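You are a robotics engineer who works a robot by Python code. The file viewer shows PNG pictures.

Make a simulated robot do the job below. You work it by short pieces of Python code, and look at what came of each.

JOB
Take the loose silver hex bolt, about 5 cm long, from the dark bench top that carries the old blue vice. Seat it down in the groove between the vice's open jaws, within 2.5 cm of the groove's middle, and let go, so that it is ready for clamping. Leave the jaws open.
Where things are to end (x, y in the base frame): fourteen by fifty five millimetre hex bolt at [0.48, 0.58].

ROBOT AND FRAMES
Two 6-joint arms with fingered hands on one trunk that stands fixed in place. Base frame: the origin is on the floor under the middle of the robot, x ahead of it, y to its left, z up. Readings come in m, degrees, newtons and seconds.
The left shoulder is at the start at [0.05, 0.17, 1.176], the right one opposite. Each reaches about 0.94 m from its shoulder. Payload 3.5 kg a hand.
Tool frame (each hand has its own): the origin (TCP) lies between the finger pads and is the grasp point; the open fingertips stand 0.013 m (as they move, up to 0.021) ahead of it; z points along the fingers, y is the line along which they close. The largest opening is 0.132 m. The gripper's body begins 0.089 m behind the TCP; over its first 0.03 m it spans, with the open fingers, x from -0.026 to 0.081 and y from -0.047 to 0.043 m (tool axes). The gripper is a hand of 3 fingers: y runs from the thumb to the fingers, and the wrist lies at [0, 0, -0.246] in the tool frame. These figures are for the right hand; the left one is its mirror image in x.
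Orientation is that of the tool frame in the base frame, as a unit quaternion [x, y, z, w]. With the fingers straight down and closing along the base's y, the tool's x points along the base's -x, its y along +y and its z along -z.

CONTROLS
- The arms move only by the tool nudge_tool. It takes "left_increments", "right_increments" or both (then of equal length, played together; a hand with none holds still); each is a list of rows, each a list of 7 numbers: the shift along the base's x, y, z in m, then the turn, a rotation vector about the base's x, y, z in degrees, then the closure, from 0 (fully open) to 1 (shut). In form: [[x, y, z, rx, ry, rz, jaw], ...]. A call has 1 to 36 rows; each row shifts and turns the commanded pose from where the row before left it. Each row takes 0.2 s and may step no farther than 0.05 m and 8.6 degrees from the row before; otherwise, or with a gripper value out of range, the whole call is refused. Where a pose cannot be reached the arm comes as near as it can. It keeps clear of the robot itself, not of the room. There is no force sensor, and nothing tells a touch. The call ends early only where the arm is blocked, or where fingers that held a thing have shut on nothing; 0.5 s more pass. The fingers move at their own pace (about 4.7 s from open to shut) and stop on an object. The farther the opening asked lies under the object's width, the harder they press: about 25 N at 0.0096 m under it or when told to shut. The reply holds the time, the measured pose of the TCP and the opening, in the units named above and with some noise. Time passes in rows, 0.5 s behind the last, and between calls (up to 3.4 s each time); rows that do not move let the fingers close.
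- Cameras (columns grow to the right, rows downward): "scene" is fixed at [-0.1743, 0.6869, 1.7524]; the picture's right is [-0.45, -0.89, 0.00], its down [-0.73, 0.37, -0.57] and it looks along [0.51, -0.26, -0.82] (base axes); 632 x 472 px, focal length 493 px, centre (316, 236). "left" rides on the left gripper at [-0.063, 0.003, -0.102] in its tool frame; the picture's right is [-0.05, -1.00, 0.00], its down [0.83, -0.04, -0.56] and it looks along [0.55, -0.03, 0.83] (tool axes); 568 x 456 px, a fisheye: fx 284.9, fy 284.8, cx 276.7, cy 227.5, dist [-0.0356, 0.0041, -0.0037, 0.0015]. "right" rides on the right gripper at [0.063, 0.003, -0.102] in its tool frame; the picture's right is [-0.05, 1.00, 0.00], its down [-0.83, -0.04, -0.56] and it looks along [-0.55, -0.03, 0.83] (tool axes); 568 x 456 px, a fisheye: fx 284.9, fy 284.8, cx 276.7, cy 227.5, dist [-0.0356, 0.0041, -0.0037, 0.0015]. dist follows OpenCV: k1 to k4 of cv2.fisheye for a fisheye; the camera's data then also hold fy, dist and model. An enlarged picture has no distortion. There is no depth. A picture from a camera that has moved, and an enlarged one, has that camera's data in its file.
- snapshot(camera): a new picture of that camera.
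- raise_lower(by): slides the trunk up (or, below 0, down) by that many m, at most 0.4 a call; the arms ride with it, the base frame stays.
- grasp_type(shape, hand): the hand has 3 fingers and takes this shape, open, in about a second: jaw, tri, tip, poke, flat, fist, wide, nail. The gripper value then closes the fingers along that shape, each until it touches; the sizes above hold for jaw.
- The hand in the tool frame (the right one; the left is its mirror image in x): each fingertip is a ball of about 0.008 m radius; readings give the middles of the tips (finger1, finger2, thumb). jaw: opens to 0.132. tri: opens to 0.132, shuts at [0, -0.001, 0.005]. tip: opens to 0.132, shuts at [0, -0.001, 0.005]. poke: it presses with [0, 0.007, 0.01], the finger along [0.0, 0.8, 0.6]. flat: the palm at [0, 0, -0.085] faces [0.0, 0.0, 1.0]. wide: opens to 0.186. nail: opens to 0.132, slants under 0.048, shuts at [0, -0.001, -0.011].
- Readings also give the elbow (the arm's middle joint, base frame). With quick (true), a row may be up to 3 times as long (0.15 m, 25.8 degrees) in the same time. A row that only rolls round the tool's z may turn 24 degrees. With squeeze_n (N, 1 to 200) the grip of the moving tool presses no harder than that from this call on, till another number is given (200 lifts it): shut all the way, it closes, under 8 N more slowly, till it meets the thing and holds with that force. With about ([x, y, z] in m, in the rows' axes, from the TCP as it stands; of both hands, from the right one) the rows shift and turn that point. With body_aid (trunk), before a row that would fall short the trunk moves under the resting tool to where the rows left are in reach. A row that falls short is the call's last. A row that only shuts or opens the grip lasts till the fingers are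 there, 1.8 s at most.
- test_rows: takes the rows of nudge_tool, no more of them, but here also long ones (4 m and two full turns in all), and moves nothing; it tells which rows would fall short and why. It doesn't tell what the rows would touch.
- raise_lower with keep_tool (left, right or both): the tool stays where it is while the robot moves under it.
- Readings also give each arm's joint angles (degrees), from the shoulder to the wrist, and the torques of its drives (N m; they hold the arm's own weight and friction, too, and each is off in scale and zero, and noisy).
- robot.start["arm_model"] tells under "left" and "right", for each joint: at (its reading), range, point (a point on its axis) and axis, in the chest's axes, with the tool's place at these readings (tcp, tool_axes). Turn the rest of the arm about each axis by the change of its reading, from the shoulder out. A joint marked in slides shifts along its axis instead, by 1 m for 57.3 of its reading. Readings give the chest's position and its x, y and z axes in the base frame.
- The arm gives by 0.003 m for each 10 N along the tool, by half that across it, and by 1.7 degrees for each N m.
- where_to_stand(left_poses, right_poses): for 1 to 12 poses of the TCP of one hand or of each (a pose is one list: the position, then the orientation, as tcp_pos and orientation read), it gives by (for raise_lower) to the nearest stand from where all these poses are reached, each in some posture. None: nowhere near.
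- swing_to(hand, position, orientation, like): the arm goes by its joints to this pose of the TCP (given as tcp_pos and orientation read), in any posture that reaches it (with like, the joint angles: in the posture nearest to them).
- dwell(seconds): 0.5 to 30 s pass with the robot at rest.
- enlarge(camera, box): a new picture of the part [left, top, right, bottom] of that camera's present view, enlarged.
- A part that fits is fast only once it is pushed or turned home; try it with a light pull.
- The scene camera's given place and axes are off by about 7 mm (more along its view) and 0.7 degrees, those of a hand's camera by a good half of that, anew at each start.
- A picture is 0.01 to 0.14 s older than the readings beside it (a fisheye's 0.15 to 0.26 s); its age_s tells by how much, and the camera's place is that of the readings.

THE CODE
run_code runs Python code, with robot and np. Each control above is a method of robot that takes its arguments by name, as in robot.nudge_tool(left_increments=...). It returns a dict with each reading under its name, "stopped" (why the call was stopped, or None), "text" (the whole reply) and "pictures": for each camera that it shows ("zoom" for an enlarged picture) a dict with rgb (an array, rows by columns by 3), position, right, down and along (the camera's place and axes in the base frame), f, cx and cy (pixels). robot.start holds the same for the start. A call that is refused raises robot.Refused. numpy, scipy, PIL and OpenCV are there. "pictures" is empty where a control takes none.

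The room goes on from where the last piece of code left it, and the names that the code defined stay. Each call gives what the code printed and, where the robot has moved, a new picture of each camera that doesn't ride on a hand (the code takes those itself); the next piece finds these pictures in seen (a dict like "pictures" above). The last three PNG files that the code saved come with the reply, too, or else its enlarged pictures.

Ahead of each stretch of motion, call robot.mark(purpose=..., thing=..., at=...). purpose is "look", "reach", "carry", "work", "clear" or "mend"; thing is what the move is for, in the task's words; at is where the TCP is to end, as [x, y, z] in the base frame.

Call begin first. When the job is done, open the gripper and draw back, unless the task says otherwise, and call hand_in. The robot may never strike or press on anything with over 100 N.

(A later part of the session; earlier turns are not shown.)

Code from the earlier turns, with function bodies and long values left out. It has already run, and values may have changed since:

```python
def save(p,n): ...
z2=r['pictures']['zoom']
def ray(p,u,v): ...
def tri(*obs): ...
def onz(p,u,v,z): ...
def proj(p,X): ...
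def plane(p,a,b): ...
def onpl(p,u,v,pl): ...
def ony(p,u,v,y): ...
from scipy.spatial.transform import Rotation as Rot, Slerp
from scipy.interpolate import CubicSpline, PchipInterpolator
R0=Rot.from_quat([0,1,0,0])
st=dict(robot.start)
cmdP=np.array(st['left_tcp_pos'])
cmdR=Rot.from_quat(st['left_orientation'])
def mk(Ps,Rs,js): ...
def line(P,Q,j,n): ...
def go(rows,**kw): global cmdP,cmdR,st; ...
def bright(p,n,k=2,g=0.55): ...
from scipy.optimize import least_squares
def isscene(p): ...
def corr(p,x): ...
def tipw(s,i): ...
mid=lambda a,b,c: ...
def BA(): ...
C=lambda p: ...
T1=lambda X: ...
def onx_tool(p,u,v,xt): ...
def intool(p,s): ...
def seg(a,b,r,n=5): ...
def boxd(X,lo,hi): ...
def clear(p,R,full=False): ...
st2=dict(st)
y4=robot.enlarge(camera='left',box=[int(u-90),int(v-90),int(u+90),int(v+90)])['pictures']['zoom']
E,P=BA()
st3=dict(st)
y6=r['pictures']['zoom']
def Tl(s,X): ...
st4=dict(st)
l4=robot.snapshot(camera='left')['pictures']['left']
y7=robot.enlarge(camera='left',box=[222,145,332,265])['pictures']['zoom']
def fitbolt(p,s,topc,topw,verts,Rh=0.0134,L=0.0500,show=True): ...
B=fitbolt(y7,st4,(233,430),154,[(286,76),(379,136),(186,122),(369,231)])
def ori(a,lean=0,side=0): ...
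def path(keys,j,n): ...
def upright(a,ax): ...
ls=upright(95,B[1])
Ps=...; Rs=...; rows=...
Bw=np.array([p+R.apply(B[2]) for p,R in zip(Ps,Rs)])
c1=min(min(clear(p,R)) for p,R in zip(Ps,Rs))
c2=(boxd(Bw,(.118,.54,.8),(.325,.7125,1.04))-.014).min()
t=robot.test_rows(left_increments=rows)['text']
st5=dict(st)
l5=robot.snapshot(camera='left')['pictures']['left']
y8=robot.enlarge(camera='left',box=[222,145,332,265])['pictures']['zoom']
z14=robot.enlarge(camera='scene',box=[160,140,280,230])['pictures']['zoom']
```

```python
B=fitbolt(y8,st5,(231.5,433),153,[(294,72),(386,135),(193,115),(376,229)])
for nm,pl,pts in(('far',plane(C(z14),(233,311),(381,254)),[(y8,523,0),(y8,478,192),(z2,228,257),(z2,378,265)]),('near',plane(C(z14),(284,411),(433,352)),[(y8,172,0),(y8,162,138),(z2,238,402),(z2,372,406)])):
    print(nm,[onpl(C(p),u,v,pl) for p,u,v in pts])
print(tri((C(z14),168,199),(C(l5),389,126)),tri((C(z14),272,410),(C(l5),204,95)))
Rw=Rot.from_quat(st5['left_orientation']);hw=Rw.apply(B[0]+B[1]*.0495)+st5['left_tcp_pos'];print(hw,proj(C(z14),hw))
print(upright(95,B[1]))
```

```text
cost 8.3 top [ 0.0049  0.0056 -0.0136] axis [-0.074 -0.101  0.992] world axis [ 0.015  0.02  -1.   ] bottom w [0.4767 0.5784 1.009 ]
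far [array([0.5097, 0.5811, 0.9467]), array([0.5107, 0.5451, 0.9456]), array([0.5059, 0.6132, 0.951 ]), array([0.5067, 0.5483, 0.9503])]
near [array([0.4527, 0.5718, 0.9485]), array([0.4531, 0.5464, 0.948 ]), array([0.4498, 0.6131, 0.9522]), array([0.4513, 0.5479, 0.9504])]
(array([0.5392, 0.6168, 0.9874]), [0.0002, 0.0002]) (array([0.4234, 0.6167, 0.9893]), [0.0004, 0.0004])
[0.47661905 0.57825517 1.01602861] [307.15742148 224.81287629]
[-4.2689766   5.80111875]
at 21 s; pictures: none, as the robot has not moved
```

```python
Rf=ori(95,*upright(95,B[1]))
tgt=np.array([.483,.5795,.947])-Rf.apply(B[2]);print(tgt)
robot.mark(purpose='carry',thing='silver hex bolt',at=tgt.tolist())
go(line(tgt,Rf,1.0,10));st6=dict(st)
print('bottom',Rot.from_quat(st['left_orientation']).apply(B[2])+st['left_tcp_pos'])
y9=robot.enlarge(camera='left',box=[222,145,332,265])['pictures']['zoom'];bright(y9,'b.png',1,.8)
z15=robot.enlarge(camera='scene',box=[175,160,265,228])['pictures']['zoom'];save(z15,'c.png')
```

```text
[0.4868192  0.58363726 0.98904219]
stopped None cmd [0.4868 0.5836 0.989 ] [-0.735  0.676  0.007 -0.062]
{'clock': 23.5, 'left_tcp_pos': [0.4867, 0.5825, 0.9898], 'left_orientation': [0.733, -0.677, -0.005, 0.062], 'left_opening': 0.001, 'left_shape': 'jaw', 'left_fingertips': [[-0.0123, 0.0093, 0.0056], [0.0121, 0.0047, 0.0056], [0.0007, -0.0078, 0.0033]], 'left_joint angles': [43.3, 95.4, 0.0, 12.2, 0.0, -102.6, 141.3], 'left_joint torques': [-0.8, 13.19, 0.04, 1.28, -0.03, -0.14, -0.1], 'left_elbow': [0.4355, 0.5355, 1.2268], "left joints allow a turn about the tool's z of": [310.0, -30.0], 'chest position': [0.0006, 0.0001, 1.1751]}
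bottom [0.48300171 0.57829511 0.94775371]
at 24 s; pictures: scene, b.png, c.png
```

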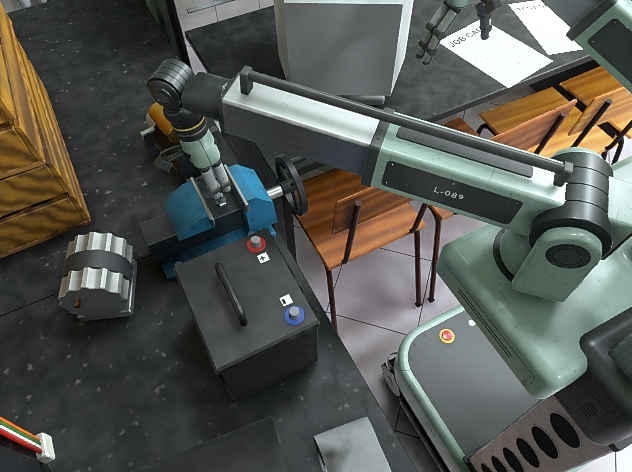

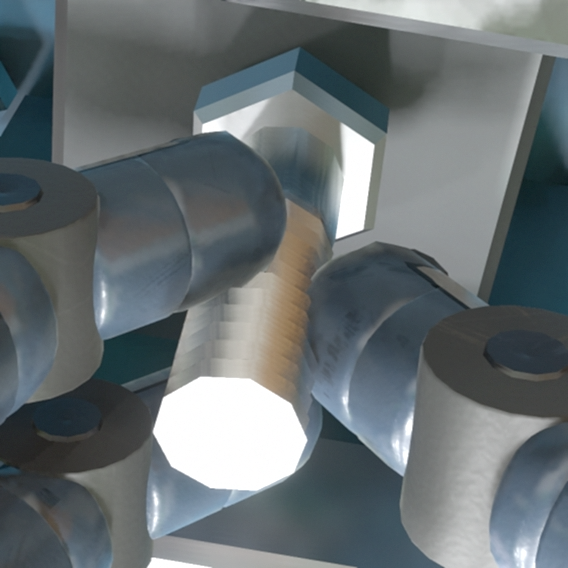

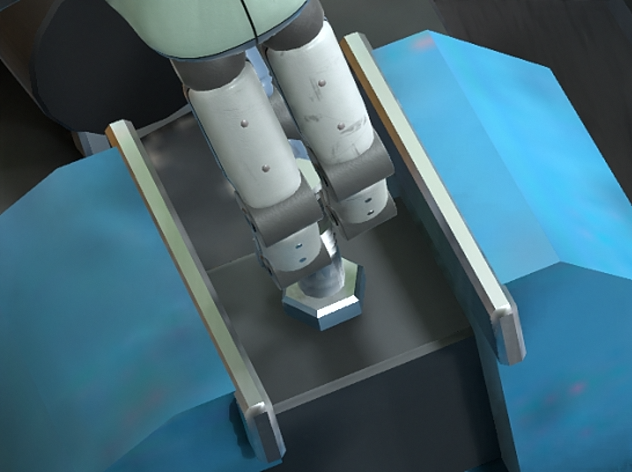

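```python
B=fitbolt(y9,st6,(230,434),153,[(295,71),(387,134),(194,114),(377,228)])
for nm,pl,pl2,pts in(('far',plane(C(z14),(233,311),(381,254)),plane(C(y8),(523,0),(478,192)),[(y9,543,57),(y9,480,295)]),('near',plane(C(z14),(284,409),(433,350)),plane(C(y8),(172,0),(162,138)),[(y9,67,0),(y9,63,165)])):
    print(nm,[onpl(C(p),u,v,pl) for p,u,v in pts],[onpl(C(p),u,v,pl2) for p,u,v in pts])
for z in(.944,.946,.948,.950):
    print(z,'w8',onz(C(y8),500,96,z)[0]-onz(C(y8),167,69,z)[0],'w9',onz(C(y9),511.5,176,z)[0]-onz(C(y9),65,82,z)[0])
```

```text
cost 8.7 top [ 0.0059  0.0065 -0.0125] axis [-0.074 -0.105  0.992] world axis [ 0.007 -0.002 -1.   ] bottom w [0.4823 0.5771 0.9468]
far [array([0.5098, 0.5942, 0.9465]), array([0.5101, 0.5599, 0.9462])] [array([0.5039, 0.609 , 0.9826]), array([0.5127, 0.55  , 0.9307])]
near [array([0.4535, 0.5923, 0.9486]), array([0.4536, 0.5704, 0.9485])] [array([0.4508, 0.5871, 0.9365]), array([0.4517, 0.5654, 0.9399])]
0.944 w8 0.05799999999999994 w9 0.057699999999999974
0.946 w8 0.057499999999999996 w9 0.056999999999999995
0.948 w8 0.056900000000000006 w9 0.05630000000000002
0.95 w8 0.05639999999999995 w9 0.05539999999999995
at 24 s; pictures: none, as the robot has not moved
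```

```python
go([[0,0,-.001,0,0,0,1.0],[0,0,-.001,0,0,0,1.0]])
y10=robot.enlarge(camera='left',box=[222,145,332,265])['pictures']['zoom'];bright(y10,'a.png',1,.8)
robot.mark(purpose='clear',thing='silver hex bolt',at=[0.487,0.584,1.11])
go([[.0005,0,0,0,0,0,j] for j in(.96,.93,.90,.87)]);st7=dict(st)
y11=robot.enlarge(camera='left',box=[222,145,332,265])['pictures']['zoom'];bright(y11,'b.png',1,.8)
z16=robot.enlarge(camera='scene',box=[175,160,265,228])['pictures']['zoom'];save(z16,'c.png')
```

```text
stopped None cmd [0.4868 0.5836 0.987 ] [-0.735  0.676  0.007 -0.062]
{'clock': 24.1, 'left_tcp_pos': [0.4871, 0.582, 0.9893], 'left_orientation': [0.733, -0.677, -0.005, 0.062], 'left_opening': 0.0012, 'left_shape': 'jaw', 'left_fingertips': [[-0.0123, 0.0093, 0.0056], [0.0121, 0.0047, 0.0056], [0.0007, -0.0078, 0.0033]], 'left_joint angles': [43.2, 95.3, 0.0, 12.2, 0.0, -102.6, 141.3], 'left_joint torques': [-1.01, 12.0, 0.08, 0.44, 0.04, -0.09, -0.07], 'left_elbow': [0.4371, 0.5339, 1.2286], "left joints allow a turn about the tool's z of": [310.0, -30.0], 'chest position': [0.0004, 0.0, 1.1751]}
stopped None cmd [0.4888 0.5836 0.987 ] [-0.735  0.676  0.007 -0.062]
{'clock': 26.2, 'left_tcp_pos': [0.4879, 0.5816, 0.988], 'left_orientation': [0.733, -0.677, -0.005, 0.062], 'left_opening': 0.0169, 'left_shape': 'jaw', 'left_fingertips': [[-0.0121, 0.0178, 0.0051], [0.0113, 0.0172, 0.0056], [0.0, -0.0168, 0.0046]], 'left_joint angles': [43.2, 95.2, 0.0, 12.3, 0.0, -102.4, 141.4], 'left_joint torques': [-0.28, 14.72, 0.04, 1.23, -0.12, -0.16, -0.14], 'left_elbow': [0.4399, 0.5351, 1.2252], "left joints allow a turn about the tool's z of": [310.0, -30.0], 'chest position': [0.0006, 0.0001, 1.1751]}
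at 26 s; pictures: scene, a.png, b.png, c.png
```

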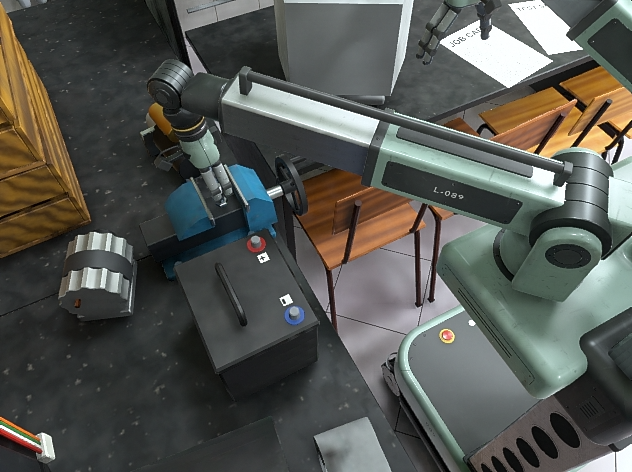

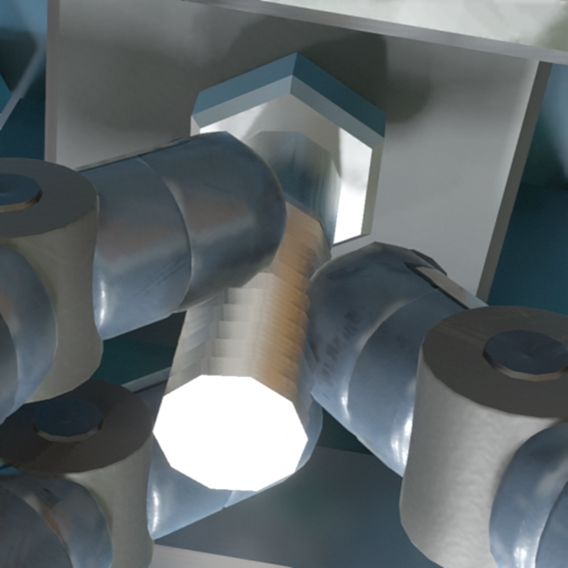

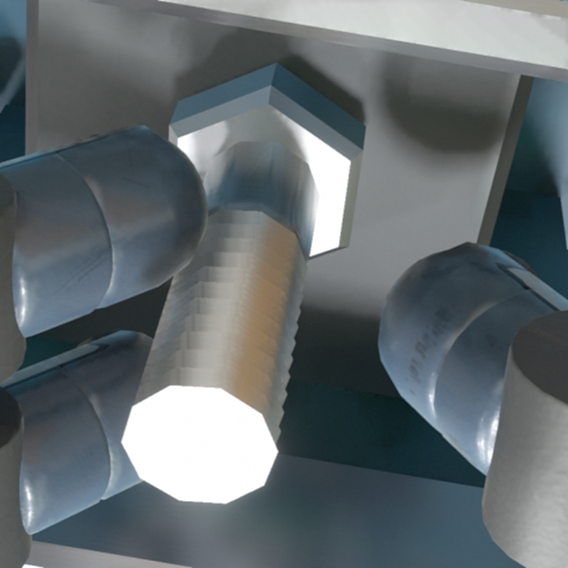

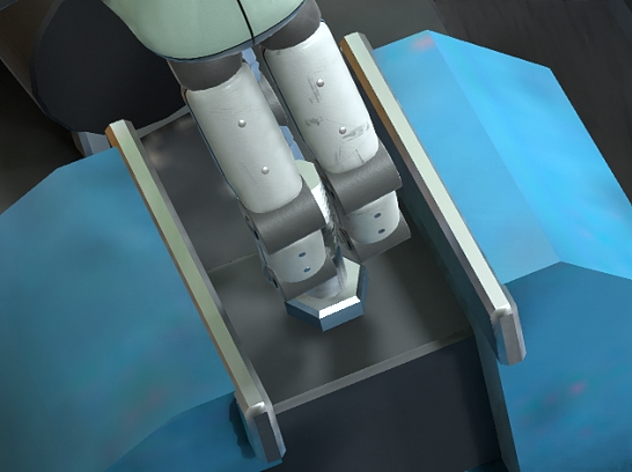

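```python
rows=[[0,0,0,0,0,0,.66]]+line(cmdP+[-.003,0,.135],cmdR,.6,11)
for i,r in enumerate(rows[4:]): r[6]=max(.6-.05*(i+1),.2)
t=robot.test_rows(left_increments=rows)['text'];print(t)
if not t.startswith('every'):
    rows=[[0,0,0,0,0,0,.66]]+path([[*cmdP,95,*upright(95,B[1])],[*(cmdP+[-.001,0,.04]),95,*upright(95,B[1])],[*(cmdP+[-.003,0,.135]),95,0,0]],.6,11)[0]
    for i,r in enumerate(rows[4:]): r[6]=max(.6-.05*(i+1),.2)
    t=robot.test_rows(left_increments=rows)['text'];print(t)
assert t.startswith('every')
robot.mark(purpose='clear',thing='silver hex bolt',at=(cmdP+[-.003,0,.135]).tolist())
go(rows)
l6=robot.snapshot(camera='left')['pictures']['left'];save(l6,'a.png')
u,v=proj(C(l6),[.48,.58,.97])
y12=robot.enlarge(camera='left',box=[int(u-70),int(max(v-70,0)),int(u+70),int(v+70)])['pictures']['zoom'];save(y12,'b.png')
z17=robot.enlarge(camera='scene',box=[175,160,265,228])['pictures']['zoom'];save(z17,'c.png')
```

```text
every row is in reach
left fingertips at the last pose, as now bent (base frame): [[0.466, 0.592, 1.118], [0.468, 0.568, 1.12], [0.501, 0.583, 1.117]]
stopped None cmd [0.4858 0.5836 1.122 ] [-0.735  0.676  0.007 -0.062]
{'clock': 29.6, 'left_tcp_pos': [0.486, 0.5822, 1.1228], 'left_orientation': [0.733, -0.677, -0.005, 0.062], 'left_opening': 0.1046, 'left_shape': 'jaw', 'left_fingertips': [[-0.0115, 0.06, 0.0044], [0.0117, 0.0601, 0.0067], [-0.0004, -0.0612, 0.0041]], 'left_joint angles': [43.3, 107.0, 0.0, 13.6, 0.0, -114.2, 141.3], 'left_joint torques': [-0.3, 14.51, 0.04, 6.26, -0.14, -0.2, -0.14], 'left_elbow': [0.4406, 0.5337, 1.3382], "left joints allow a turn about the tool's z of": [310.0, -30.0], 'chest position': [0.0006, 0.0001, 1.1751]}
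at 30 s; pictures: scene, a.png, b.png, c.png
```

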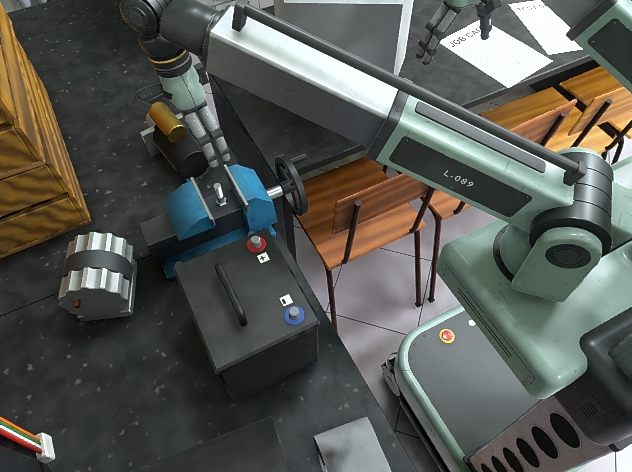

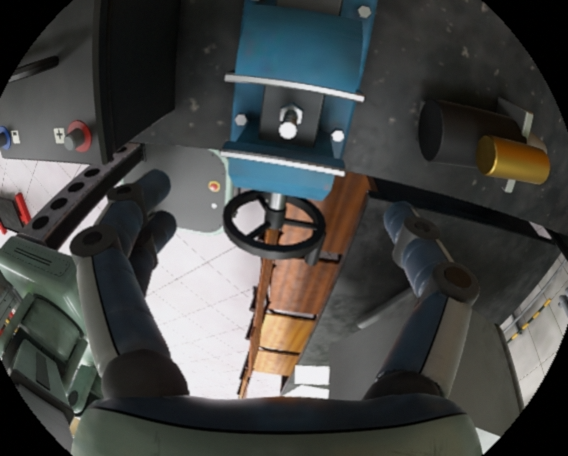

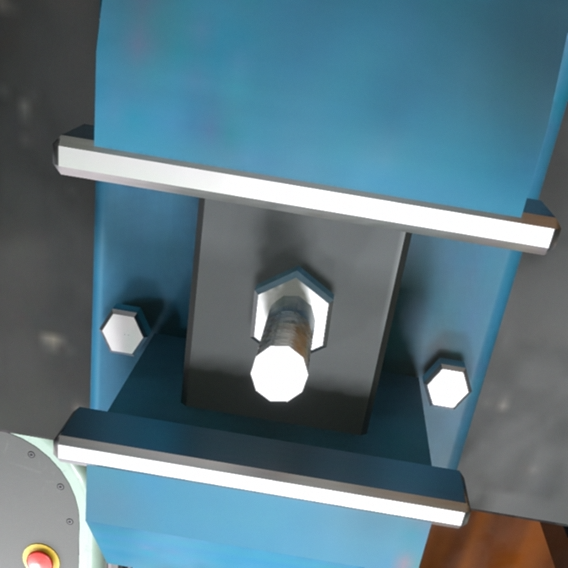

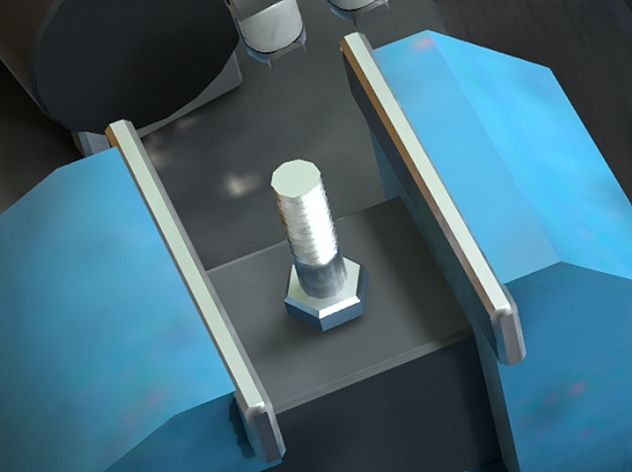

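```python
print(tri((C(z17),296,177),(C(y12),279,374)),tri((C(z17),325,284),(C(y12),291,320)))
print('jaw mid',np.mean([P[k] for k in('jLf','jLn','jRf','jRn')],0))
```

```text
(array([0.4825, 0.5804, 1.0036]), [0.0006, 0.0006]) (array([0.4826, 0.5801, 0.955 ]), [0.0007, 0.0007])
jaw mid [0.4784411  0.58068805 0.98921084]
at 30 s; pictures: none, as the robot has not moved
```

Request:
hand_in()

```text
Handed in.
```

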